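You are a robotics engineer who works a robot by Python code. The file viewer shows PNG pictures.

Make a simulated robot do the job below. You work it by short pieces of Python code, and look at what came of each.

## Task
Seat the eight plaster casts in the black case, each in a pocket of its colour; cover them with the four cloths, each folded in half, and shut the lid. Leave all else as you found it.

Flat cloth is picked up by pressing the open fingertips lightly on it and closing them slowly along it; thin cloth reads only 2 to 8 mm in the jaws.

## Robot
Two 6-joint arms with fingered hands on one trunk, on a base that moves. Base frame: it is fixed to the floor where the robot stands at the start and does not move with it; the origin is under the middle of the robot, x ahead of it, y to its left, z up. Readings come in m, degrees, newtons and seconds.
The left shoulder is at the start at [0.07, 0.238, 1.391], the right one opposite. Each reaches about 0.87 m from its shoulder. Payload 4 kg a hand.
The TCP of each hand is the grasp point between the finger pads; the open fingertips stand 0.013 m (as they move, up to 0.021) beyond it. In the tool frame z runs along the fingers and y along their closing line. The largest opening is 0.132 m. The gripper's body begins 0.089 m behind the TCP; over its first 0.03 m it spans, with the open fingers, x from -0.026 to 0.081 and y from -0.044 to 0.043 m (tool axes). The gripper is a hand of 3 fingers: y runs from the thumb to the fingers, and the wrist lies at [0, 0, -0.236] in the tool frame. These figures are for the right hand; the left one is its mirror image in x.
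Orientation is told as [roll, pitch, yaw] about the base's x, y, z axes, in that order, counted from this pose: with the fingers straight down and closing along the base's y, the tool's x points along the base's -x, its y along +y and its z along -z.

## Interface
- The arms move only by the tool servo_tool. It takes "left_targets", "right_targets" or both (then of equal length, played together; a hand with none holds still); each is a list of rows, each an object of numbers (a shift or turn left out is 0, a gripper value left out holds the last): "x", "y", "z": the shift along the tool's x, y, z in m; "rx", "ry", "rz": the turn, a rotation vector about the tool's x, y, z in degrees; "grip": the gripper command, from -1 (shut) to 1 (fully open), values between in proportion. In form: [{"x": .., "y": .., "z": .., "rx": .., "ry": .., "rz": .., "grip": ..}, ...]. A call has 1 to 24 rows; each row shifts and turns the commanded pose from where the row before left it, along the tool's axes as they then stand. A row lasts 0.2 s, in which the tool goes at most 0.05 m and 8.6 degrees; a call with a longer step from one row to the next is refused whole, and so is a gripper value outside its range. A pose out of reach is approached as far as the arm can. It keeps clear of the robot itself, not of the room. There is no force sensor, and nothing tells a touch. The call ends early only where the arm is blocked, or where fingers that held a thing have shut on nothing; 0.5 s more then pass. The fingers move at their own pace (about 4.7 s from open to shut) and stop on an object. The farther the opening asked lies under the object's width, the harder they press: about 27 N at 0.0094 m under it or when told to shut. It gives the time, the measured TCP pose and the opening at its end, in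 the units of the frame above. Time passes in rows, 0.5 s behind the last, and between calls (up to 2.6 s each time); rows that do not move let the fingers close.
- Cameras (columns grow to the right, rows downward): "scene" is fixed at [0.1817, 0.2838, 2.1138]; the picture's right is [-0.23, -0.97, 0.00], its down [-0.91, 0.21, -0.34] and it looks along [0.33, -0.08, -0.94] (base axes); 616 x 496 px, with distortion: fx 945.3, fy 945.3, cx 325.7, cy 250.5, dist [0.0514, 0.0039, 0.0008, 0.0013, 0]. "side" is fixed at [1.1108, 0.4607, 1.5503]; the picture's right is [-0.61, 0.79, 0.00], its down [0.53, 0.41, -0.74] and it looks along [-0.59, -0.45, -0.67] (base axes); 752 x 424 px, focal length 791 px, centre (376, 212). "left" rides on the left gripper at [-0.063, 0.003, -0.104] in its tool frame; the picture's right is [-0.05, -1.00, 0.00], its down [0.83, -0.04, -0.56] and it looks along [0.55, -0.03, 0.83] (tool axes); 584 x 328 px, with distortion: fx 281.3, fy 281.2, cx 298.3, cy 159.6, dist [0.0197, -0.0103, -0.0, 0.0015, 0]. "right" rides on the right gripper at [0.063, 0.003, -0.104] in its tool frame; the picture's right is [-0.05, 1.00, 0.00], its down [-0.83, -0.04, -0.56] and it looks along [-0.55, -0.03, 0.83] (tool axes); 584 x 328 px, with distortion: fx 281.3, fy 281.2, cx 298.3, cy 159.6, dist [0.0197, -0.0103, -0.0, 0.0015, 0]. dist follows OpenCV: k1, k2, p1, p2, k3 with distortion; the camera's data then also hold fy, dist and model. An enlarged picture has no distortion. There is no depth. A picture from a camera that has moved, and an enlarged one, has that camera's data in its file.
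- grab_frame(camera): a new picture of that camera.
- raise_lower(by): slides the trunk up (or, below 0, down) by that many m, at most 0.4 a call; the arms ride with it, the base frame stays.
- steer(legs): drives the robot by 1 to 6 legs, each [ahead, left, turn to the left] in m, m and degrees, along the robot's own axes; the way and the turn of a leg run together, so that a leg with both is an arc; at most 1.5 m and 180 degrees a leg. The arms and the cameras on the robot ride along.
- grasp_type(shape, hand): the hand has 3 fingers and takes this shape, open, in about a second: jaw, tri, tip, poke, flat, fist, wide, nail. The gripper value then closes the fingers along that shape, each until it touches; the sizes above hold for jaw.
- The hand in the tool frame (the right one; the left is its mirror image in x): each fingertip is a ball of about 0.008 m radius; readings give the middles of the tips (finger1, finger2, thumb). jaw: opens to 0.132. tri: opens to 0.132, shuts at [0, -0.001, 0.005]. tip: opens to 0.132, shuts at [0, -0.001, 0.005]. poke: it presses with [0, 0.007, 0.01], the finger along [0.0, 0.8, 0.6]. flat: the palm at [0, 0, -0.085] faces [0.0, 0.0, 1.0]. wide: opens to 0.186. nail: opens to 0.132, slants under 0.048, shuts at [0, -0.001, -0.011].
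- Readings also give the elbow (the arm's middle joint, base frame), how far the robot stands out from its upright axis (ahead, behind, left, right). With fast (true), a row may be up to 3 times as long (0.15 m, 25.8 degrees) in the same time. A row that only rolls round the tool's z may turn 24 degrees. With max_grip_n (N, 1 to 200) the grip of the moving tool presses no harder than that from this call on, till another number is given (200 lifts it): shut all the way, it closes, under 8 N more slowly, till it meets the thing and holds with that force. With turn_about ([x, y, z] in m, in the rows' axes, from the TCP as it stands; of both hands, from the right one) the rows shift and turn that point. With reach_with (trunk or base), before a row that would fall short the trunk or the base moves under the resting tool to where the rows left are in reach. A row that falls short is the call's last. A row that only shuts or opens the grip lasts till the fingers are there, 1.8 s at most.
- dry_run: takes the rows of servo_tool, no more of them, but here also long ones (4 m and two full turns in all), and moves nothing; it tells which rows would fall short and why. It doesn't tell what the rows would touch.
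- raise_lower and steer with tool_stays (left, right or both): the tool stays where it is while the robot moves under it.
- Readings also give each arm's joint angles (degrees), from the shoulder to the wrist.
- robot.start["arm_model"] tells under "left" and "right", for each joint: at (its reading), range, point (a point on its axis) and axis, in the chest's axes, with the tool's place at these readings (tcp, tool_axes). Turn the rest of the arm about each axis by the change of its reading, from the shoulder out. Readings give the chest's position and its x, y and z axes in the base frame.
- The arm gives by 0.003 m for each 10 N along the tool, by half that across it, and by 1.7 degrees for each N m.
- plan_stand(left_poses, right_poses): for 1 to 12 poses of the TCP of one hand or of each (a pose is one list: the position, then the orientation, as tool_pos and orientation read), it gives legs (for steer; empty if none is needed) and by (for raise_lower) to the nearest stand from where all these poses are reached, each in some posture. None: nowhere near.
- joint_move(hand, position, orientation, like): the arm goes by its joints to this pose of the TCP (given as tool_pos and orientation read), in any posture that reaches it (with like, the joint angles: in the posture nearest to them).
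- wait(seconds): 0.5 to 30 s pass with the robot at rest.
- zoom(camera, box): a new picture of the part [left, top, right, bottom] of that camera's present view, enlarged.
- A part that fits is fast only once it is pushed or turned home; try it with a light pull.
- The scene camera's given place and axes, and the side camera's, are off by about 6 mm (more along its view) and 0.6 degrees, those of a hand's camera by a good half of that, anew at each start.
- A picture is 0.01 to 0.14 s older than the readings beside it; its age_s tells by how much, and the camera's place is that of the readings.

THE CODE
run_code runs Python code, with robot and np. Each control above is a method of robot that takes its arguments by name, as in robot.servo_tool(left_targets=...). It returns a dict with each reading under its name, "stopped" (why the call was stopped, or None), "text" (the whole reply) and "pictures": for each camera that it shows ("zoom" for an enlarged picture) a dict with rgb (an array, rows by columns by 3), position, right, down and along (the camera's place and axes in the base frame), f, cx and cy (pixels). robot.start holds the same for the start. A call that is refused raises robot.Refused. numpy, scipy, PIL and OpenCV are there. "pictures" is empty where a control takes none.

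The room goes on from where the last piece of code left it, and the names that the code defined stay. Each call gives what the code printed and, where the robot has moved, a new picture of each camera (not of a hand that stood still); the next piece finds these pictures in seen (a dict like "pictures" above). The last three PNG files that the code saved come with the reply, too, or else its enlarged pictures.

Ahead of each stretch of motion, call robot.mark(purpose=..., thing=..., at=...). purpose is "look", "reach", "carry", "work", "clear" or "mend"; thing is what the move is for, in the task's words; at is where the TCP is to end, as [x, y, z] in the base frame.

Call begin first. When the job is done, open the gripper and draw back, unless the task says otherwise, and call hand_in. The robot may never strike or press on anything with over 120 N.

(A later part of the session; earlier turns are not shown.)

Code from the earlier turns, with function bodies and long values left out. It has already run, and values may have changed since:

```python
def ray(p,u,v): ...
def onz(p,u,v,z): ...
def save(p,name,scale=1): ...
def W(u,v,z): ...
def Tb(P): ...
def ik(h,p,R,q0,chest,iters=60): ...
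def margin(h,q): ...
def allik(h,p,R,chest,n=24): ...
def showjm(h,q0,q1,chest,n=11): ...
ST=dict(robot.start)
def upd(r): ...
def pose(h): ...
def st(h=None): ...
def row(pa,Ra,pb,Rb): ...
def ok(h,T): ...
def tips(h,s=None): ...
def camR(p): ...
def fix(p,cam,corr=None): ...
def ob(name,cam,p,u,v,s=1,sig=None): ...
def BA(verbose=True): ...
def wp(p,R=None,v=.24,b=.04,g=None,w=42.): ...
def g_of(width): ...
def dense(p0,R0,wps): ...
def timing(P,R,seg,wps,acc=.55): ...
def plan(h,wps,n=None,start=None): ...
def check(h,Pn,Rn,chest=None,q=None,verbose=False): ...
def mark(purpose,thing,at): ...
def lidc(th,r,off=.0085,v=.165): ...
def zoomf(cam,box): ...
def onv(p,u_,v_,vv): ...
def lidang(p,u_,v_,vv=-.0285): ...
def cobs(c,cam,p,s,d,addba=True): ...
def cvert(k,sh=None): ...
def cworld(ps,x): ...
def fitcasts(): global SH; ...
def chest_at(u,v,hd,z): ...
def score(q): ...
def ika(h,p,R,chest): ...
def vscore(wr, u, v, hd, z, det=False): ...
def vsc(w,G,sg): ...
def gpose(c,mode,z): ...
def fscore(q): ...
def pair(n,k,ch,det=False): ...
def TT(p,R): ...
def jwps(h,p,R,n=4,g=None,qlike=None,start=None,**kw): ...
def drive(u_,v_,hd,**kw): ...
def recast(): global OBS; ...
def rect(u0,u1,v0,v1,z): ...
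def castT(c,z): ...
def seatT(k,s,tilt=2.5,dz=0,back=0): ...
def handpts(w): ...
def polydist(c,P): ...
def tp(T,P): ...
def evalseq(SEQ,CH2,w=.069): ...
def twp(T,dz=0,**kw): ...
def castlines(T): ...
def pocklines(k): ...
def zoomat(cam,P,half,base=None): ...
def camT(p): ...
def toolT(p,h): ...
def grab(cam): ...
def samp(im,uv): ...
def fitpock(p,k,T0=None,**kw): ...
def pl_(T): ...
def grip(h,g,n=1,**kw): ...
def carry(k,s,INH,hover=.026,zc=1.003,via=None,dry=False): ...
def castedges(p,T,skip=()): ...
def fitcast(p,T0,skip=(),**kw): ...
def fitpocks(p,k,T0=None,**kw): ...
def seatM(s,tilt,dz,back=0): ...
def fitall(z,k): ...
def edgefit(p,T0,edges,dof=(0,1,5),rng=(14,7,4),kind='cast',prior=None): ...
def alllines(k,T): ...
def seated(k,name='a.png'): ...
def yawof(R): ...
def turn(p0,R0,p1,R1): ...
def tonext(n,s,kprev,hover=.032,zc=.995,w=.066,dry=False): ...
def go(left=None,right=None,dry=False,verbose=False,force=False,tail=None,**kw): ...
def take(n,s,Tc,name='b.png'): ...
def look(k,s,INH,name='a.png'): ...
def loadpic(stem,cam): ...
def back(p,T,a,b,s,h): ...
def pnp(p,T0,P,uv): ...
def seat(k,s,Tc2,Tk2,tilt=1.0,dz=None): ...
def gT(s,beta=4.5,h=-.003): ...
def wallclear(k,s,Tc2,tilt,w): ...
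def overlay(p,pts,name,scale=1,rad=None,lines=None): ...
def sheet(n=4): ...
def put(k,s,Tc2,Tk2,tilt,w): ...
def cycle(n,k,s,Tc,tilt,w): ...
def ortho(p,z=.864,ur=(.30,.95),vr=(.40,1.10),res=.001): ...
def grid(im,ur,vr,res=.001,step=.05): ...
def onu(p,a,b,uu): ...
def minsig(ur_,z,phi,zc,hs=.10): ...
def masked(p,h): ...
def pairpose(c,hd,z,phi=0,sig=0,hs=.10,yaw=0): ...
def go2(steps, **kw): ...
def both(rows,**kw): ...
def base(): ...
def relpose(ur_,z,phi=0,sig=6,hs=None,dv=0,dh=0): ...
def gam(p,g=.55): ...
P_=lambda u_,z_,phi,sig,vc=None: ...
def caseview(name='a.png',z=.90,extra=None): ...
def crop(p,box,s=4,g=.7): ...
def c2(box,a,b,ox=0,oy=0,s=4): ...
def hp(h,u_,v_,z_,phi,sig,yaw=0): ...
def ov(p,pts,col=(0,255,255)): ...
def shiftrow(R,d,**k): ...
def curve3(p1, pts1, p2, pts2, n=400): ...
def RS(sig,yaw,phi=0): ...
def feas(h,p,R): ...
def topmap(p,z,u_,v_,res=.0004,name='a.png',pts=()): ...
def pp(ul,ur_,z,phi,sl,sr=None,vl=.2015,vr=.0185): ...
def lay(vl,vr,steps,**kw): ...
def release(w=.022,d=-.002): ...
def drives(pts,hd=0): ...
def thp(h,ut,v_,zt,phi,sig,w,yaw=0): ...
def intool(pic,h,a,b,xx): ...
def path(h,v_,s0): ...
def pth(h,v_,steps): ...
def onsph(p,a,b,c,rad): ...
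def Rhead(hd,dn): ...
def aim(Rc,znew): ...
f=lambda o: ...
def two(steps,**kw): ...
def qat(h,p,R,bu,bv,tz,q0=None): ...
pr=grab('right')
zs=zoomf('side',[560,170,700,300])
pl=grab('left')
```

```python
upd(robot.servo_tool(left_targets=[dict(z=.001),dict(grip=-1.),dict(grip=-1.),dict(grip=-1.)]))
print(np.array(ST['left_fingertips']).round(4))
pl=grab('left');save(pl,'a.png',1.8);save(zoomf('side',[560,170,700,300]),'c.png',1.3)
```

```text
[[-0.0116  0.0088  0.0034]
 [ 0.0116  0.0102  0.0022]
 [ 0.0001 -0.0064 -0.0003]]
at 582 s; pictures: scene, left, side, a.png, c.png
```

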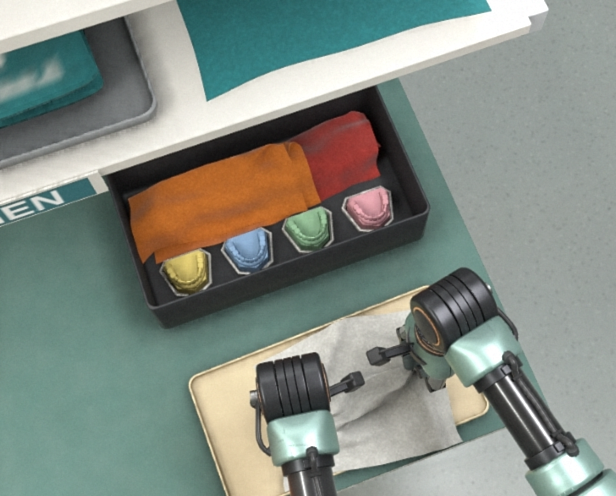

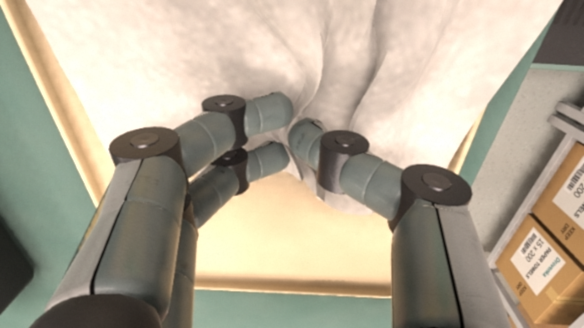

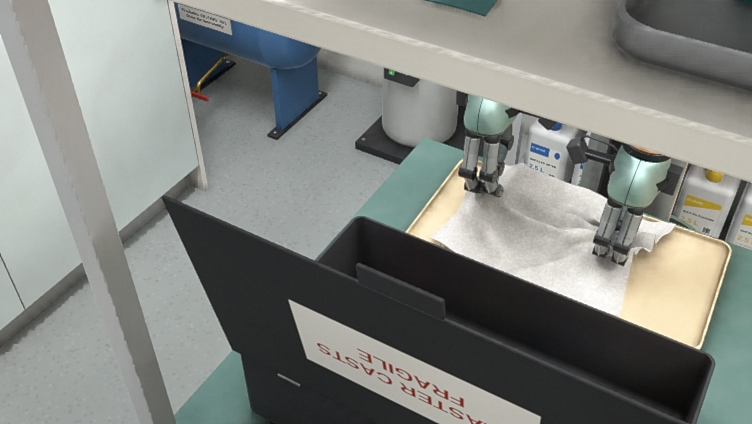

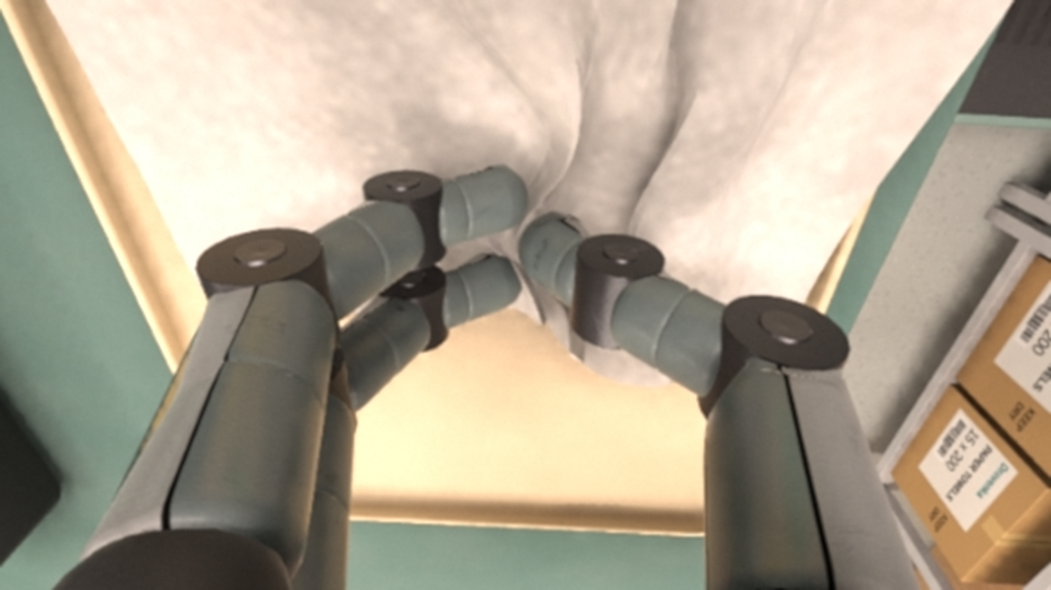

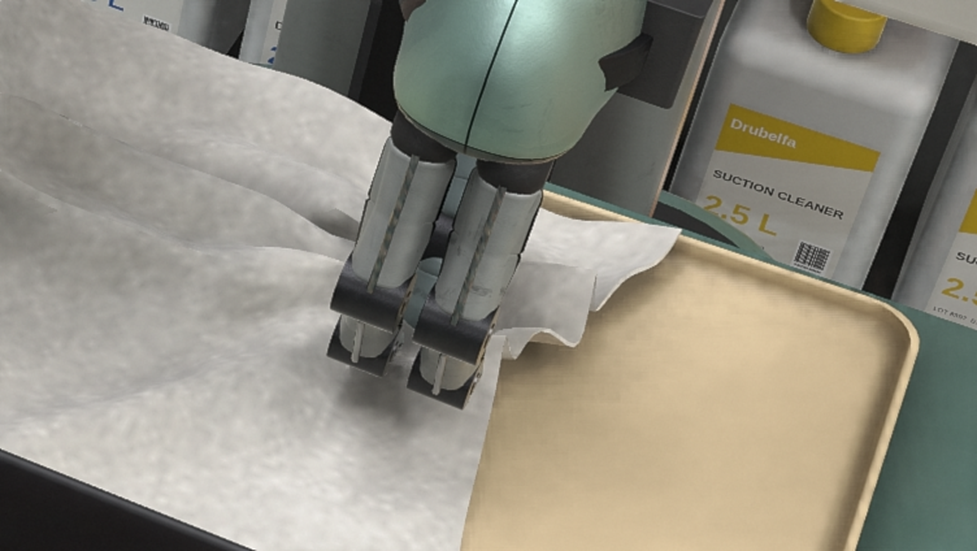

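```python
ub,vb,_=base();print(ub,vb)
mark('carry','white cloth',W(ub+.62,vb-.087,1.006))
go(left=[wp(*hp('left',.436,.222,.925,2,2),v=.07,b=.015),wp(*hp('left',ub+.62,vb+.087,1.006,2,5),v=.12)],
   right=[wp(*hp('right',.438,.056,.93,1,4),v=.03,b=.015),wp(*hp('right',ub+.62,vb-.087,1.006,2,5),v=.12)])
print(np.array(ST['left_fingertips']).round(4),np.array(ST['right_fingertips']).round(4))
pl=grab('left');pr=grab('right');save(np.vstack([pl['rgb'],pr['rgb']]),'a.png',1.6);save(zoomf('side',[400,100,700,300]),'b.png')
```

```text
-0.19904516030772193 0.11827964388715954
left 8 rows; ik err 0.0000 margin 4 q2min -16 q4min 48 |q6|min 92 step 4 shelf 0.219 end [  47.  -16.    0.   66.   -6. -111.    9.]
right 8 rows; ik err 0.0000 margin 4 q2min -17 q4min 43 |q6|min 93 step 5 shelf 0.219 end [  47.  -16.    0.   66.   -7. -111.    9.]
left at [0.4208 0.2039 1.0054] err mm [-0.2 -1.4 -0.6] w 0.0081 t 583.7
right at [0.4204 0.0308 1.0058] err mm [-0.6 -0.5 -0.2] w 0.0 t 583.7
[[-0.0126  0.0069  0.0031]
 [ 0.0118  0.0081  0.0029]
 [-0.0006 -0.0047  0.0009]] [[ 0.0121  0.005   0.0048]
 [-0.0117  0.012   0.0032]
 [ 0.0005 -0.0002  0.0017]]
at 585 s; pictures: scene, right, left, side, a.png, b.png
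```

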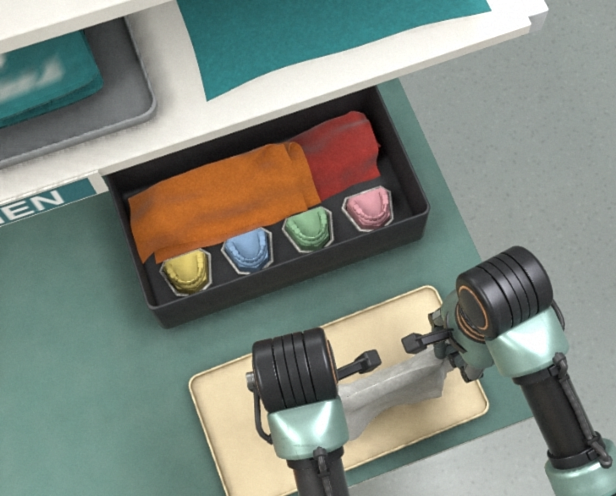

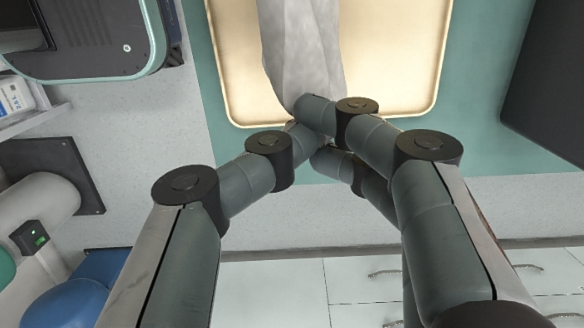

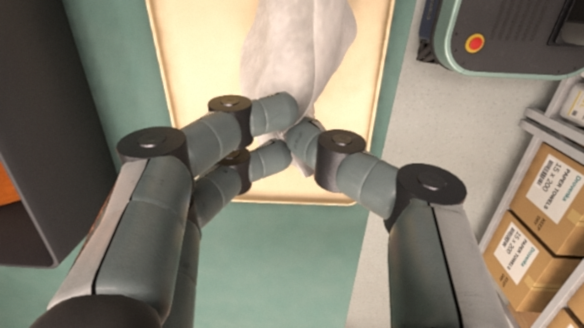

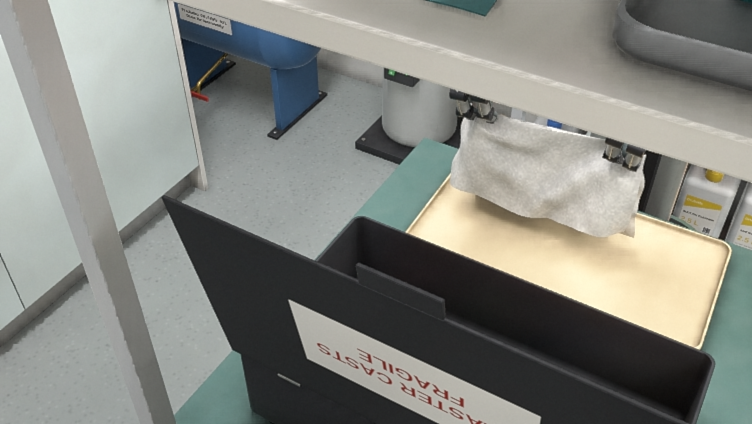

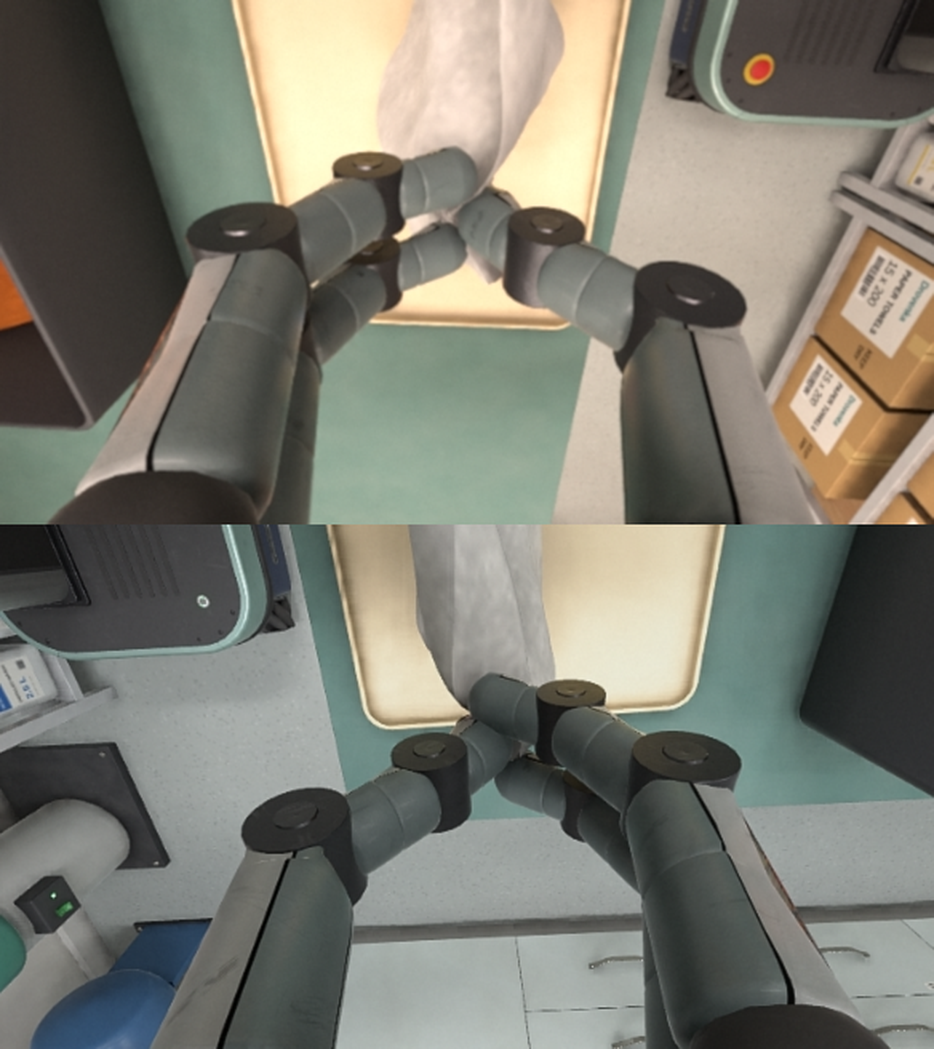

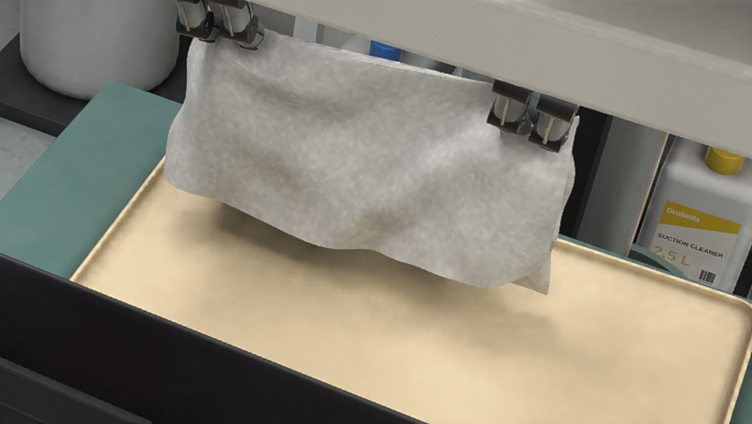

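```python
zs=zoomf('side',[400,100,700,300]);z1=zoomf('scene',[320,330,480,450]);save(z1,'a.png',1.5)
for px in [(170,185),(250,216),(325,247),(400,260),(490,288),(535,268),(548,293)]:
    print(px,[Tb(onu(zs,*px,u_)).round(3) for u_ in(.41,.43,.45)])
```

```text
(170, 185) [array([ 0.406, -0.055,  0.859]), array([ 0.427, -0.049,  0.877]), array([ 0.448, -0.043,  0.896])]
(250, 216) [array([ 0.413, -0.   ,  0.857]), array([0.434, 0.004, 0.876]), array([0.455, 0.009, 0.894])]
(325, 247) [array([0.42 , 0.05 , 0.854]), array([0.44 , 0.053, 0.873]), array([0.461, 0.056, 0.891])]
(400, 260) [array([0.425, 0.096, 0.865]), array([0.446, 0.098, 0.883]), array([0.466, 0.1  , 0.901])]
(490, 288) [array([0.432, 0.15 , 0.868]), array([0.452, 0.151, 0.886]), array([0.473, 0.151, 0.905])]
(535, 268) [array([0.435, 0.171, 0.894]), array([0.455, 0.171, 0.912]), array([0.475, 0.171, 0.929])]
(548, 293) [array([0.436, 0.182, 0.88 ]), array([0.456, 0.181, 0.898]), array([0.476, 0.181, 0.915])]
at 586 s; pictures: a.png
```

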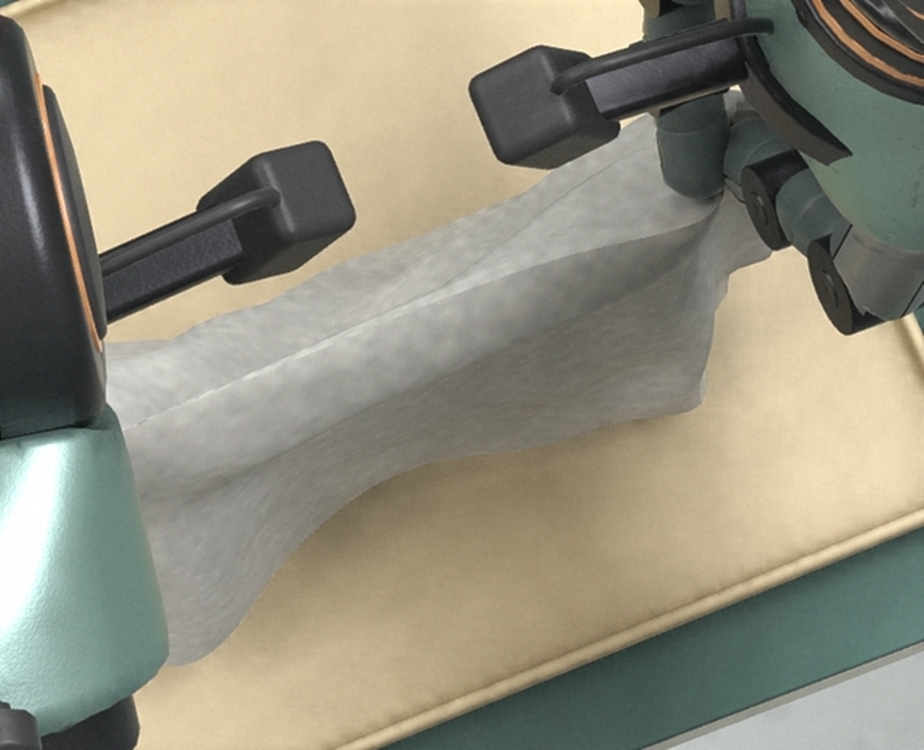

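```python
def hitu(p,x,y,u_):
    o,d=ray(p,x,y);o=Tb(o);d=Tb(d);return o+d*(u_-o[0])/d[0]
for px in [(170,185),(250,216),(325,247),(400,260),(490,288),(535,268),(548,293)]:
    print(px,[hitu(zs,*px,u_).round(3) for u_ in(.41,.43,.45)])
for px in [(700,405),(560,440),(420,464),(300,545),(190,663)]:
    print(px,[Tb(onz(z1,px[0]/1.5,px[1]/1.5,z_)).round(3) for z_ in(.88,.90,.92)])
```

```text
(170, 185) [array([ 0.41 , -0.004,  0.859]), array([0.43 , 0.005, 0.877]), array([0.45 , 0.013, 0.896])]
(250, 216) [array([0.41 , 0.052, 0.857]), array([0.43 , 0.059, 0.876]), array([0.45 , 0.066, 0.894])]
(325, 247) [array([0.41 , 0.102, 0.854]), array([0.43 , 0.108, 0.873]), array([0.45 , 0.113, 0.891])]
(400, 260) [array([0.41 , 0.148, 0.865]), array([0.43 , 0.153, 0.883]), array([0.45 , 0.157, 0.901])]
(490, 288) [array([0.41 , 0.203, 0.868]), array([0.43 , 0.206, 0.886]), array([0.45 , 0.209, 0.905])]
(535, 268) [array([0.41 , 0.224, 0.894]), array([0.43 , 0.227, 0.912]), array([0.45 , 0.229, 0.929])]
(548, 293) [array([0.41 , 0.235, 0.88 ]), array([0.43 , 0.237, 0.898]), array([0.45 , 0.239, 0.915])]
(700, 405) [array([0.398, 0.042, 0.88 ]), array([0.395, 0.046, 0.9  ]), array([0.392, 0.049, 0.92 ])]
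(560, 440) [array([0.402, 0.075, 0.88 ]), array([0.399, 0.078, 0.9  ]), array([0.396, 0.081, 0.92 ])]
(420, 464) [array([0.408, 0.106, 0.88 ]), array([0.405, 0.109, 0.9  ]), array([0.402, 0.111, 0.92 ])]
(300, 545) [array([0.401, 0.138, 0.88 ]), array([0.398, 0.14 , 0.9  ]), array([0.395, 0.142, 0.92 ])]
(190, 663) [array([0.385, 0.171, 0.88 ]), array([0.383, 0.172, 0.9  ]), array([0.38 , 0.174, 0.92 ])]
at 586 s; pictures: none, as the robot has not moved
```

```python
mark('carry','white cloth',W(.658,.022,1.006))
drive(.038,.1095,0);st()
pl=grab('left');pr=grab('right');save(np.vstack([pl['rgb'],pr['rgb']]),'a.png',1.6);z1=zoomf('scene',[230,130,470,330]);save(z1,'b.png',1.5)
```

```text
leg [0.237, -0.0088, 0.0] now [0.0354 0.1122] 0.4 t 588.2
left T [0.6574 0.1986 1.0053] ori [1.9, -4.6, -82.9] w 0.0081 q [46.4, -16.4, 0.0, 67.2, -7.7, -111.6, 8.4]
right T [0.6582 0.0251 1.0063] ori [2.0, 5.4, -82.1] w 0.0 q [46.3, -15.9, 0.0, 67.8, -6.5, -111.8, 8.4]
t 588.2 base [0.0211, 0.1158, 7.6] chest [0.0263, 0.1143, 1.3303]
at 589 s; pictures: scene, right, left, side, a.png, b.png
```

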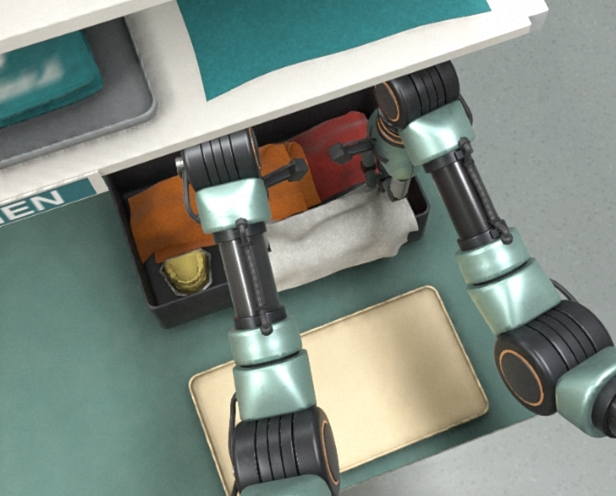

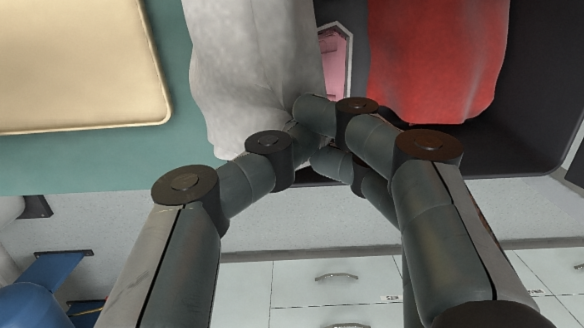

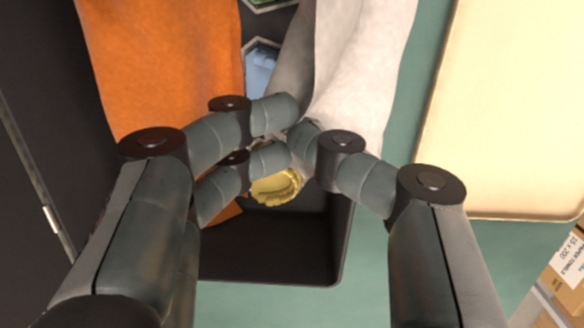

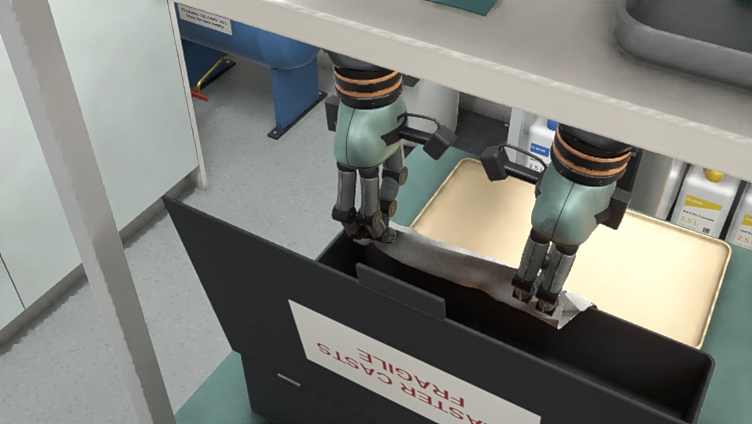

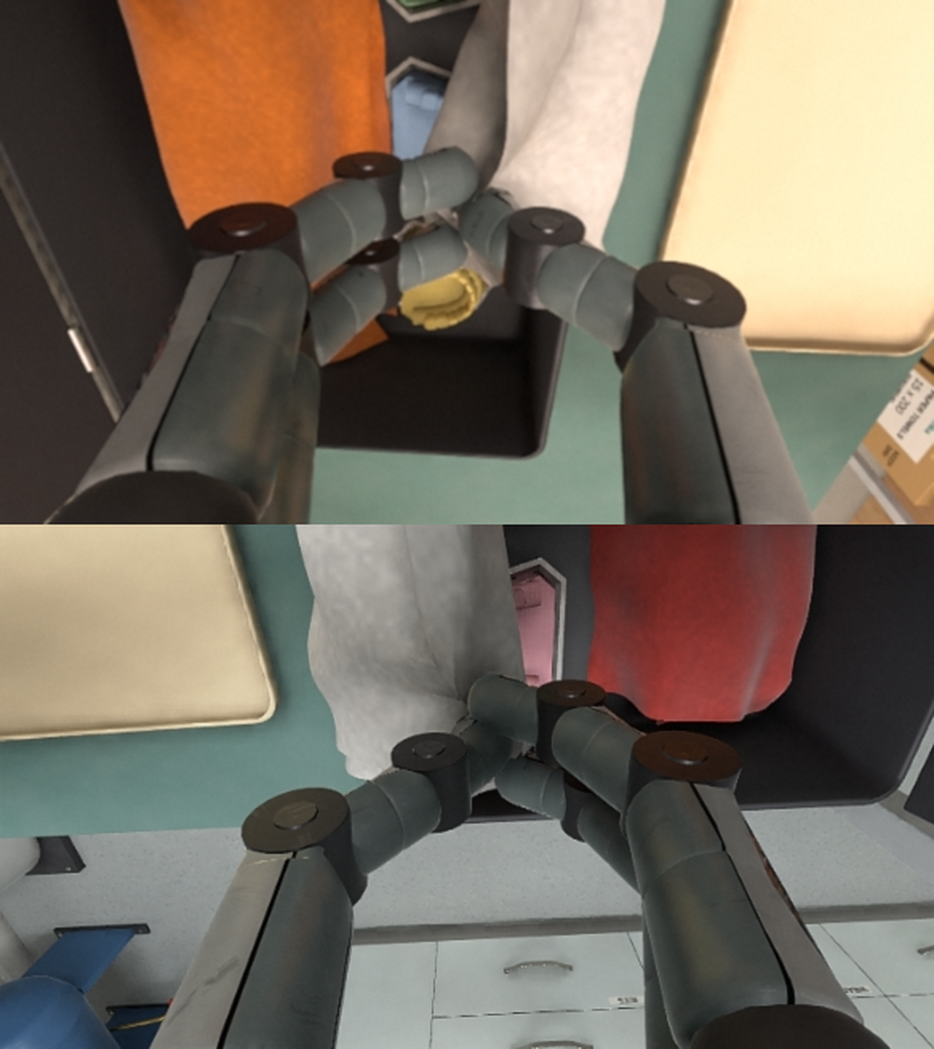

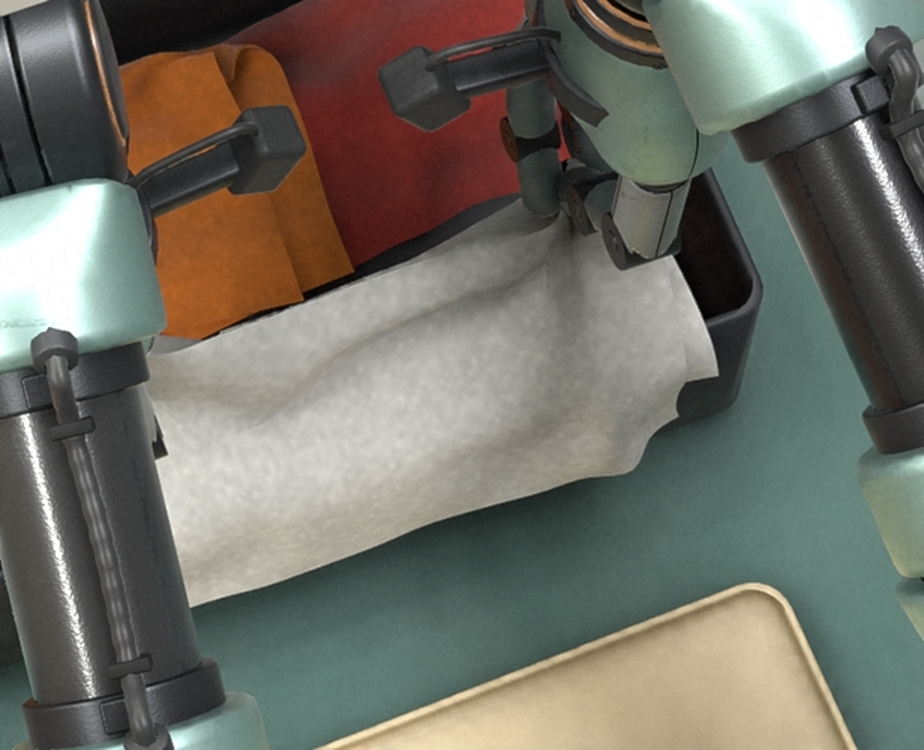

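```python
mark('carry','white cloth',W(.735,.018,.937))
VL,VR=.1925,.0185
lay(VL,VR,[(.69,.968,.968,0,2,.08),(.733,.937,.937,8,1,.06)])
pl=grab('left');pr=grab('right');save(np.vstack([pl['rgb'],pr['rgb']]),'a.png',1.6);z1=zoomf('scene',[230,130,470,330]);save(z1,'b.png',1.5);topmap(z1,.905,(.60,.80),(-.04,.26),res=.0003,name='c.png')
```

```text
left 8 rows; ik err 0.0000 margin 7 q2min -16 q4min 25 |q6|min 80 step 7 shelf 0.124 end [ 62. -14.   0.  25.  -7. -80.  13.]
right 8 rows; ik err 0.0000 margin 7 q2min -15 q4min 29 |q6|min 82 step 6 shelf 0.123 end [ 60. -13.   0.  29.  -7. -82.  12.]
left at [0.7331 0.1921 0.9372] err mm [ 0.1 -0.4  0.2] w 0.0078 t 591.5
right at [0.7334 0.0188 0.937 ] err mm [0.4 0.3 0. ] w 0.0 t 591.5
at 592 s; pictures: scene, right, left, side, a.png, b.png, c.png
```

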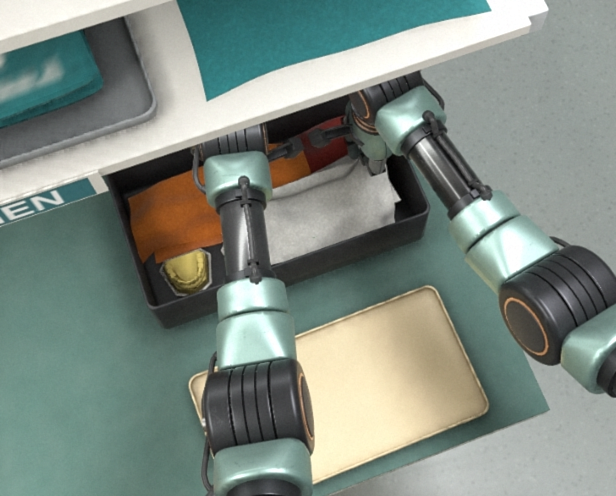

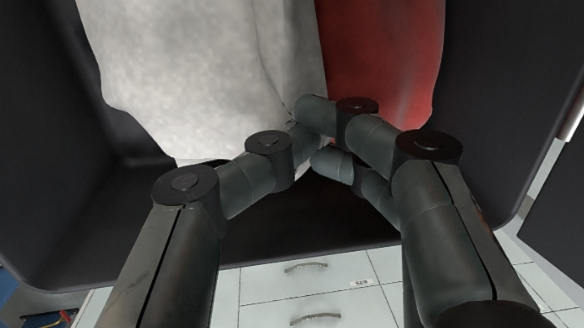

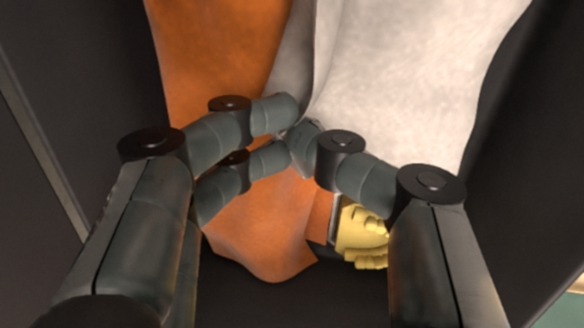

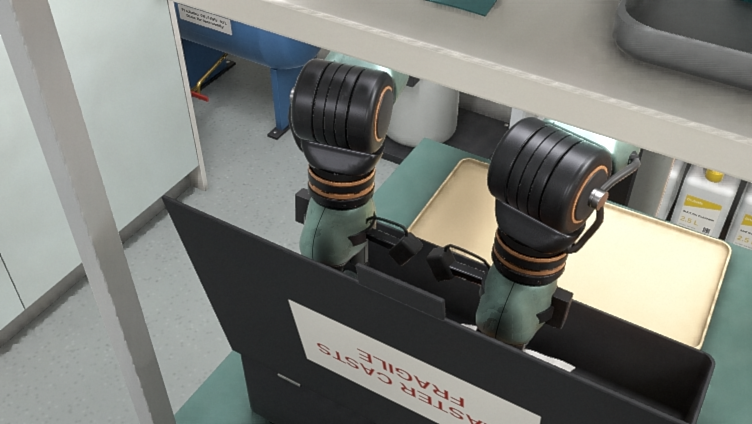

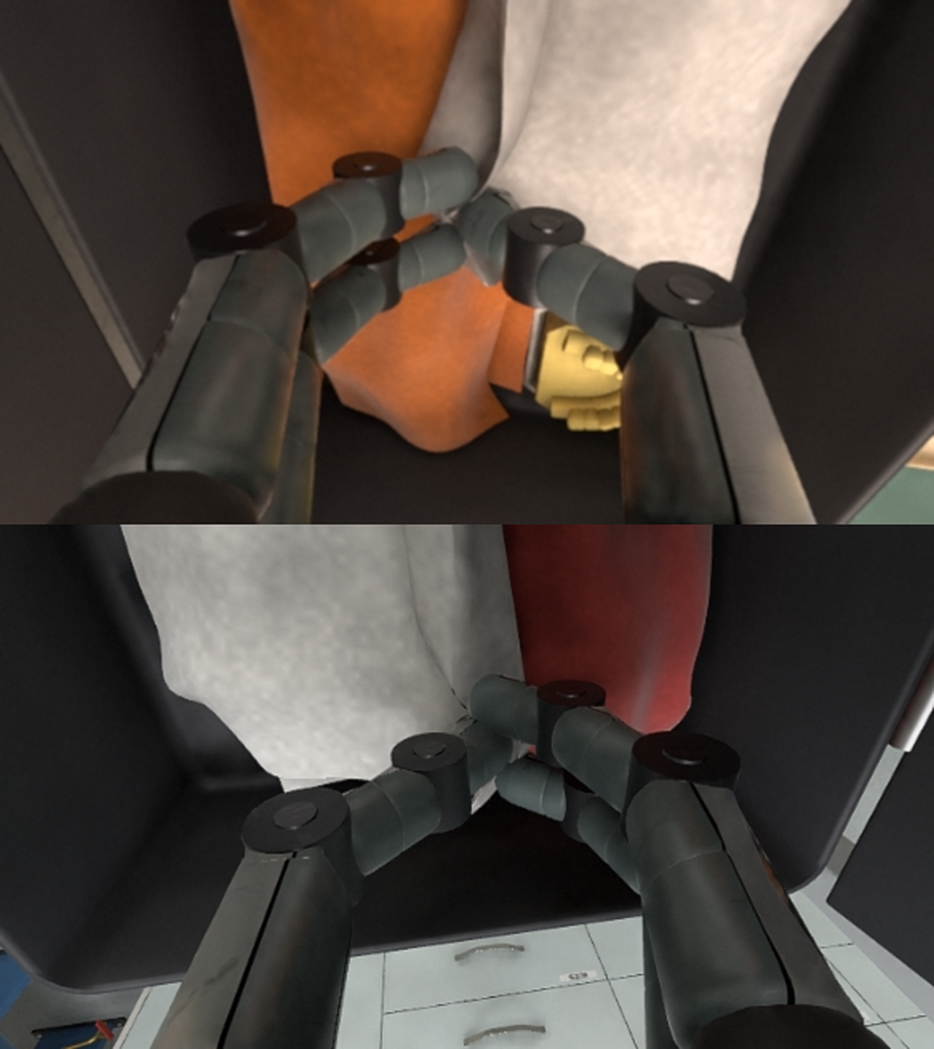

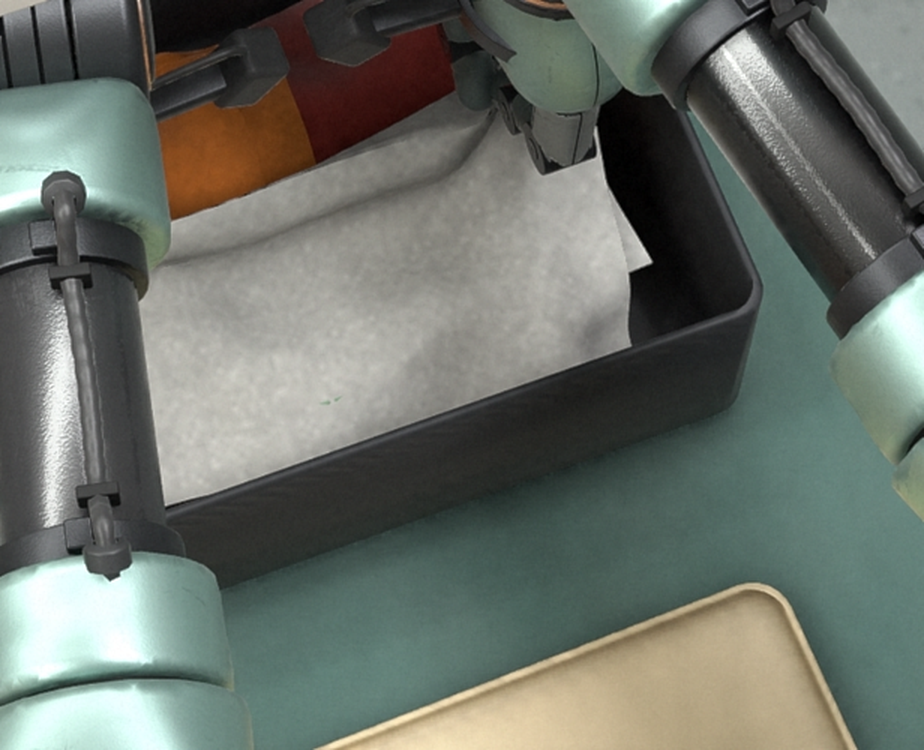

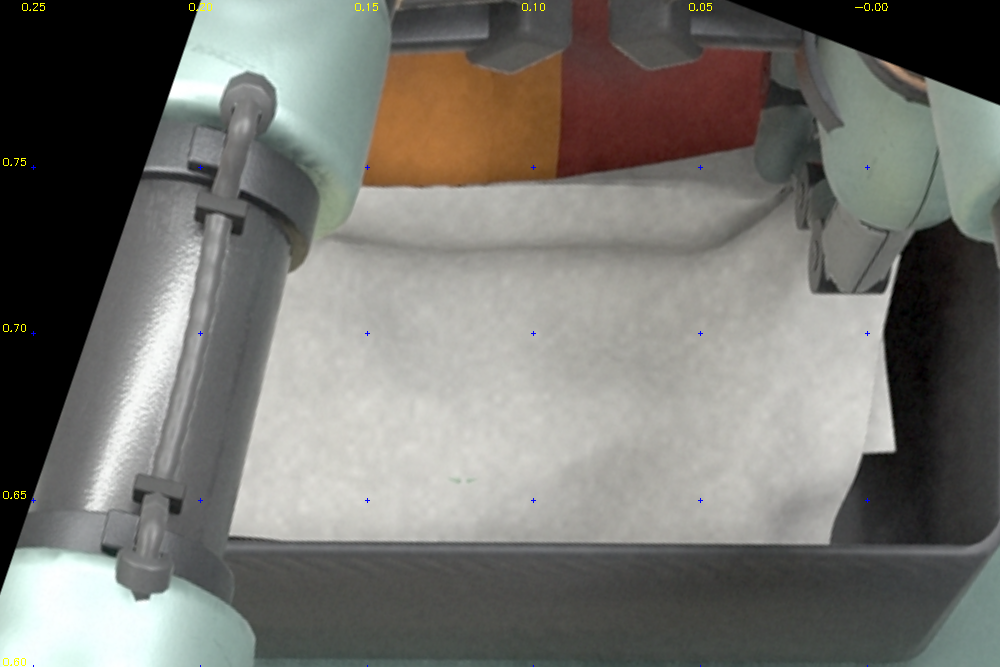

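```python
zr=zoomf('right',[40,0,300,190]);zl=zoomf('left',[380,0,580,200]);save(gam(zr,.7),'a.png',1.7);save(gam(zl,.7),'b.png',1.7)
A=np.hstack([grid(ortho(gam(p_,.7),.903,(.60,.80),vv,.0003),(.60,.80),vv,.0003) for p_,vv in((pl,(.13,.27)),(pr,(-.04,.10)))]);save(A,'c.png')
```

```text
at 592 s; pictures: a.png, b.png, c.png
```

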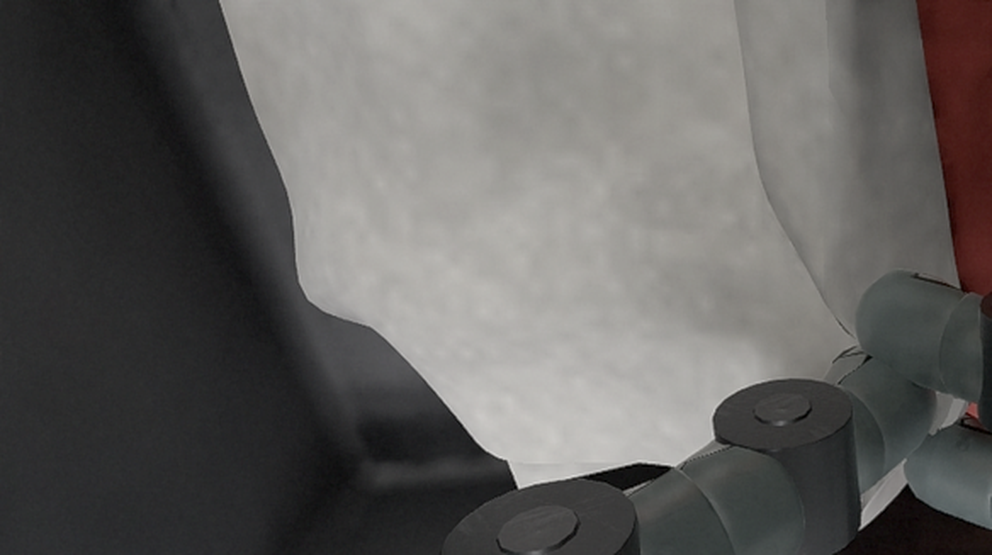

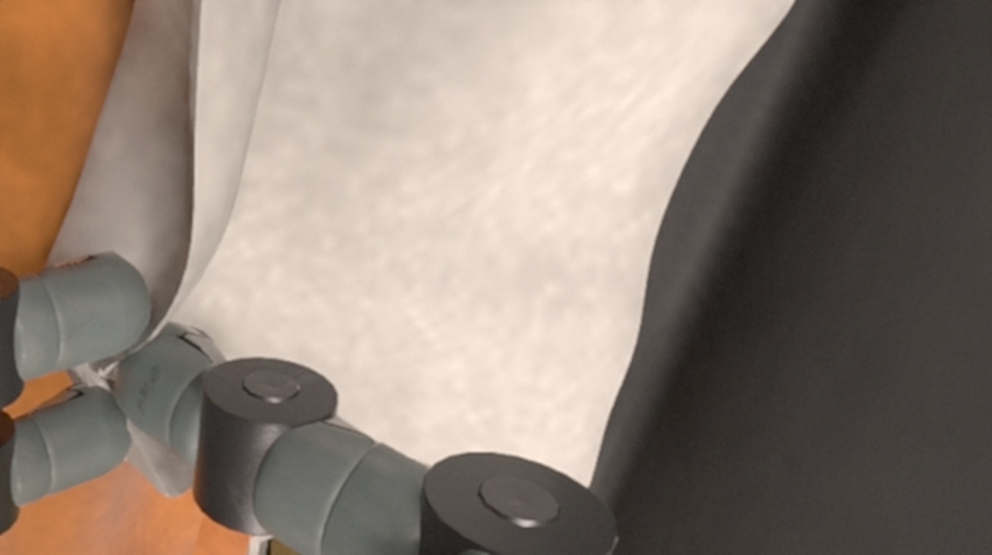

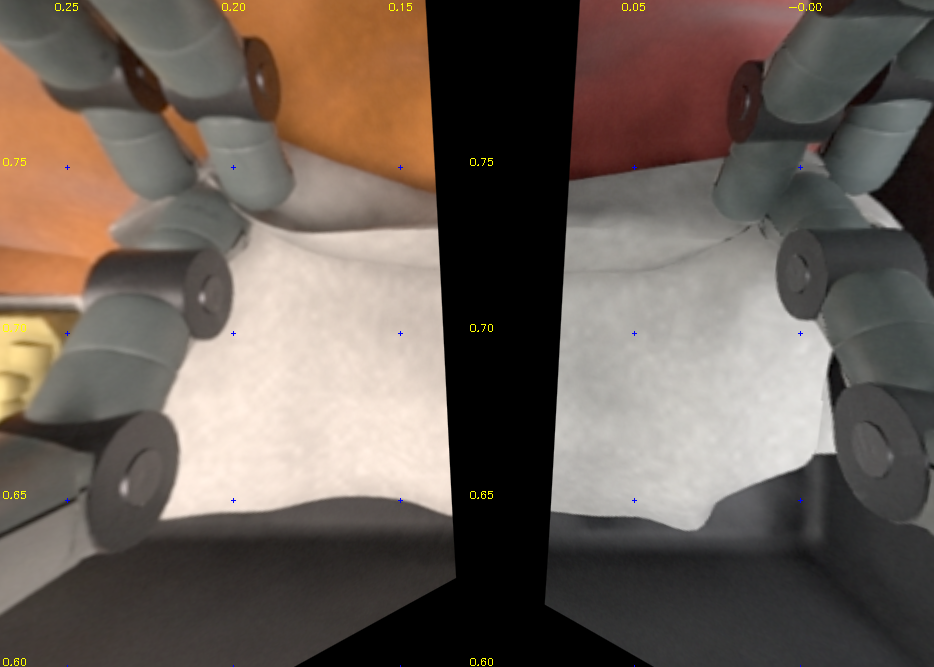

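```python
mark('carry','white cloth',W(.748,.018,.936))
lay(VL,VR,[(.748,.937,.936,11.5,1,.03)])
pl=grab('left');pr=grab('right');z1=zoomf('scene',[230,130,470,330]);save(z1,'b.png',1.5)
A=np.hstack([grid(ortho(gam(p_,.7),.903,(.60,.80),vv,.0003),(.60,.80),vv,.0003) for p_,vv in((pl,(.13,.27)),(pr,(-.04,.10)))]);save(A,'a.png');topmap(z1,.905,(.60,.80),(-.04,.26),res=.0003,name='c.png')
```

```text
left 3 rows; ik err 0.0000 margin 9 q2min -14 q4min 23 |q6|min 75 step 2 shelf 0.180 end [ 63. -14.   0.  23.  -8. -75.  13.]
right 3 rows; ik err 0.0000 margin 10 q2min -13 q4min 28 |q6|min 77 step 1 shelf 0.184 end [ 61. -13.   0.  28.  -8. -77.  12.]
left at [0.7479 0.1927 0.9362] err mm [-0.1  0.2 -0.8] w 0.0078 t 592.6
right at [0.7482 0.0181 0.9361] err mm [ 0.2 -0.4  0.1] w 0.0 t 592.6
at 593 s; pictures: scene, right, left, side, b.png, a.png, c.png
```

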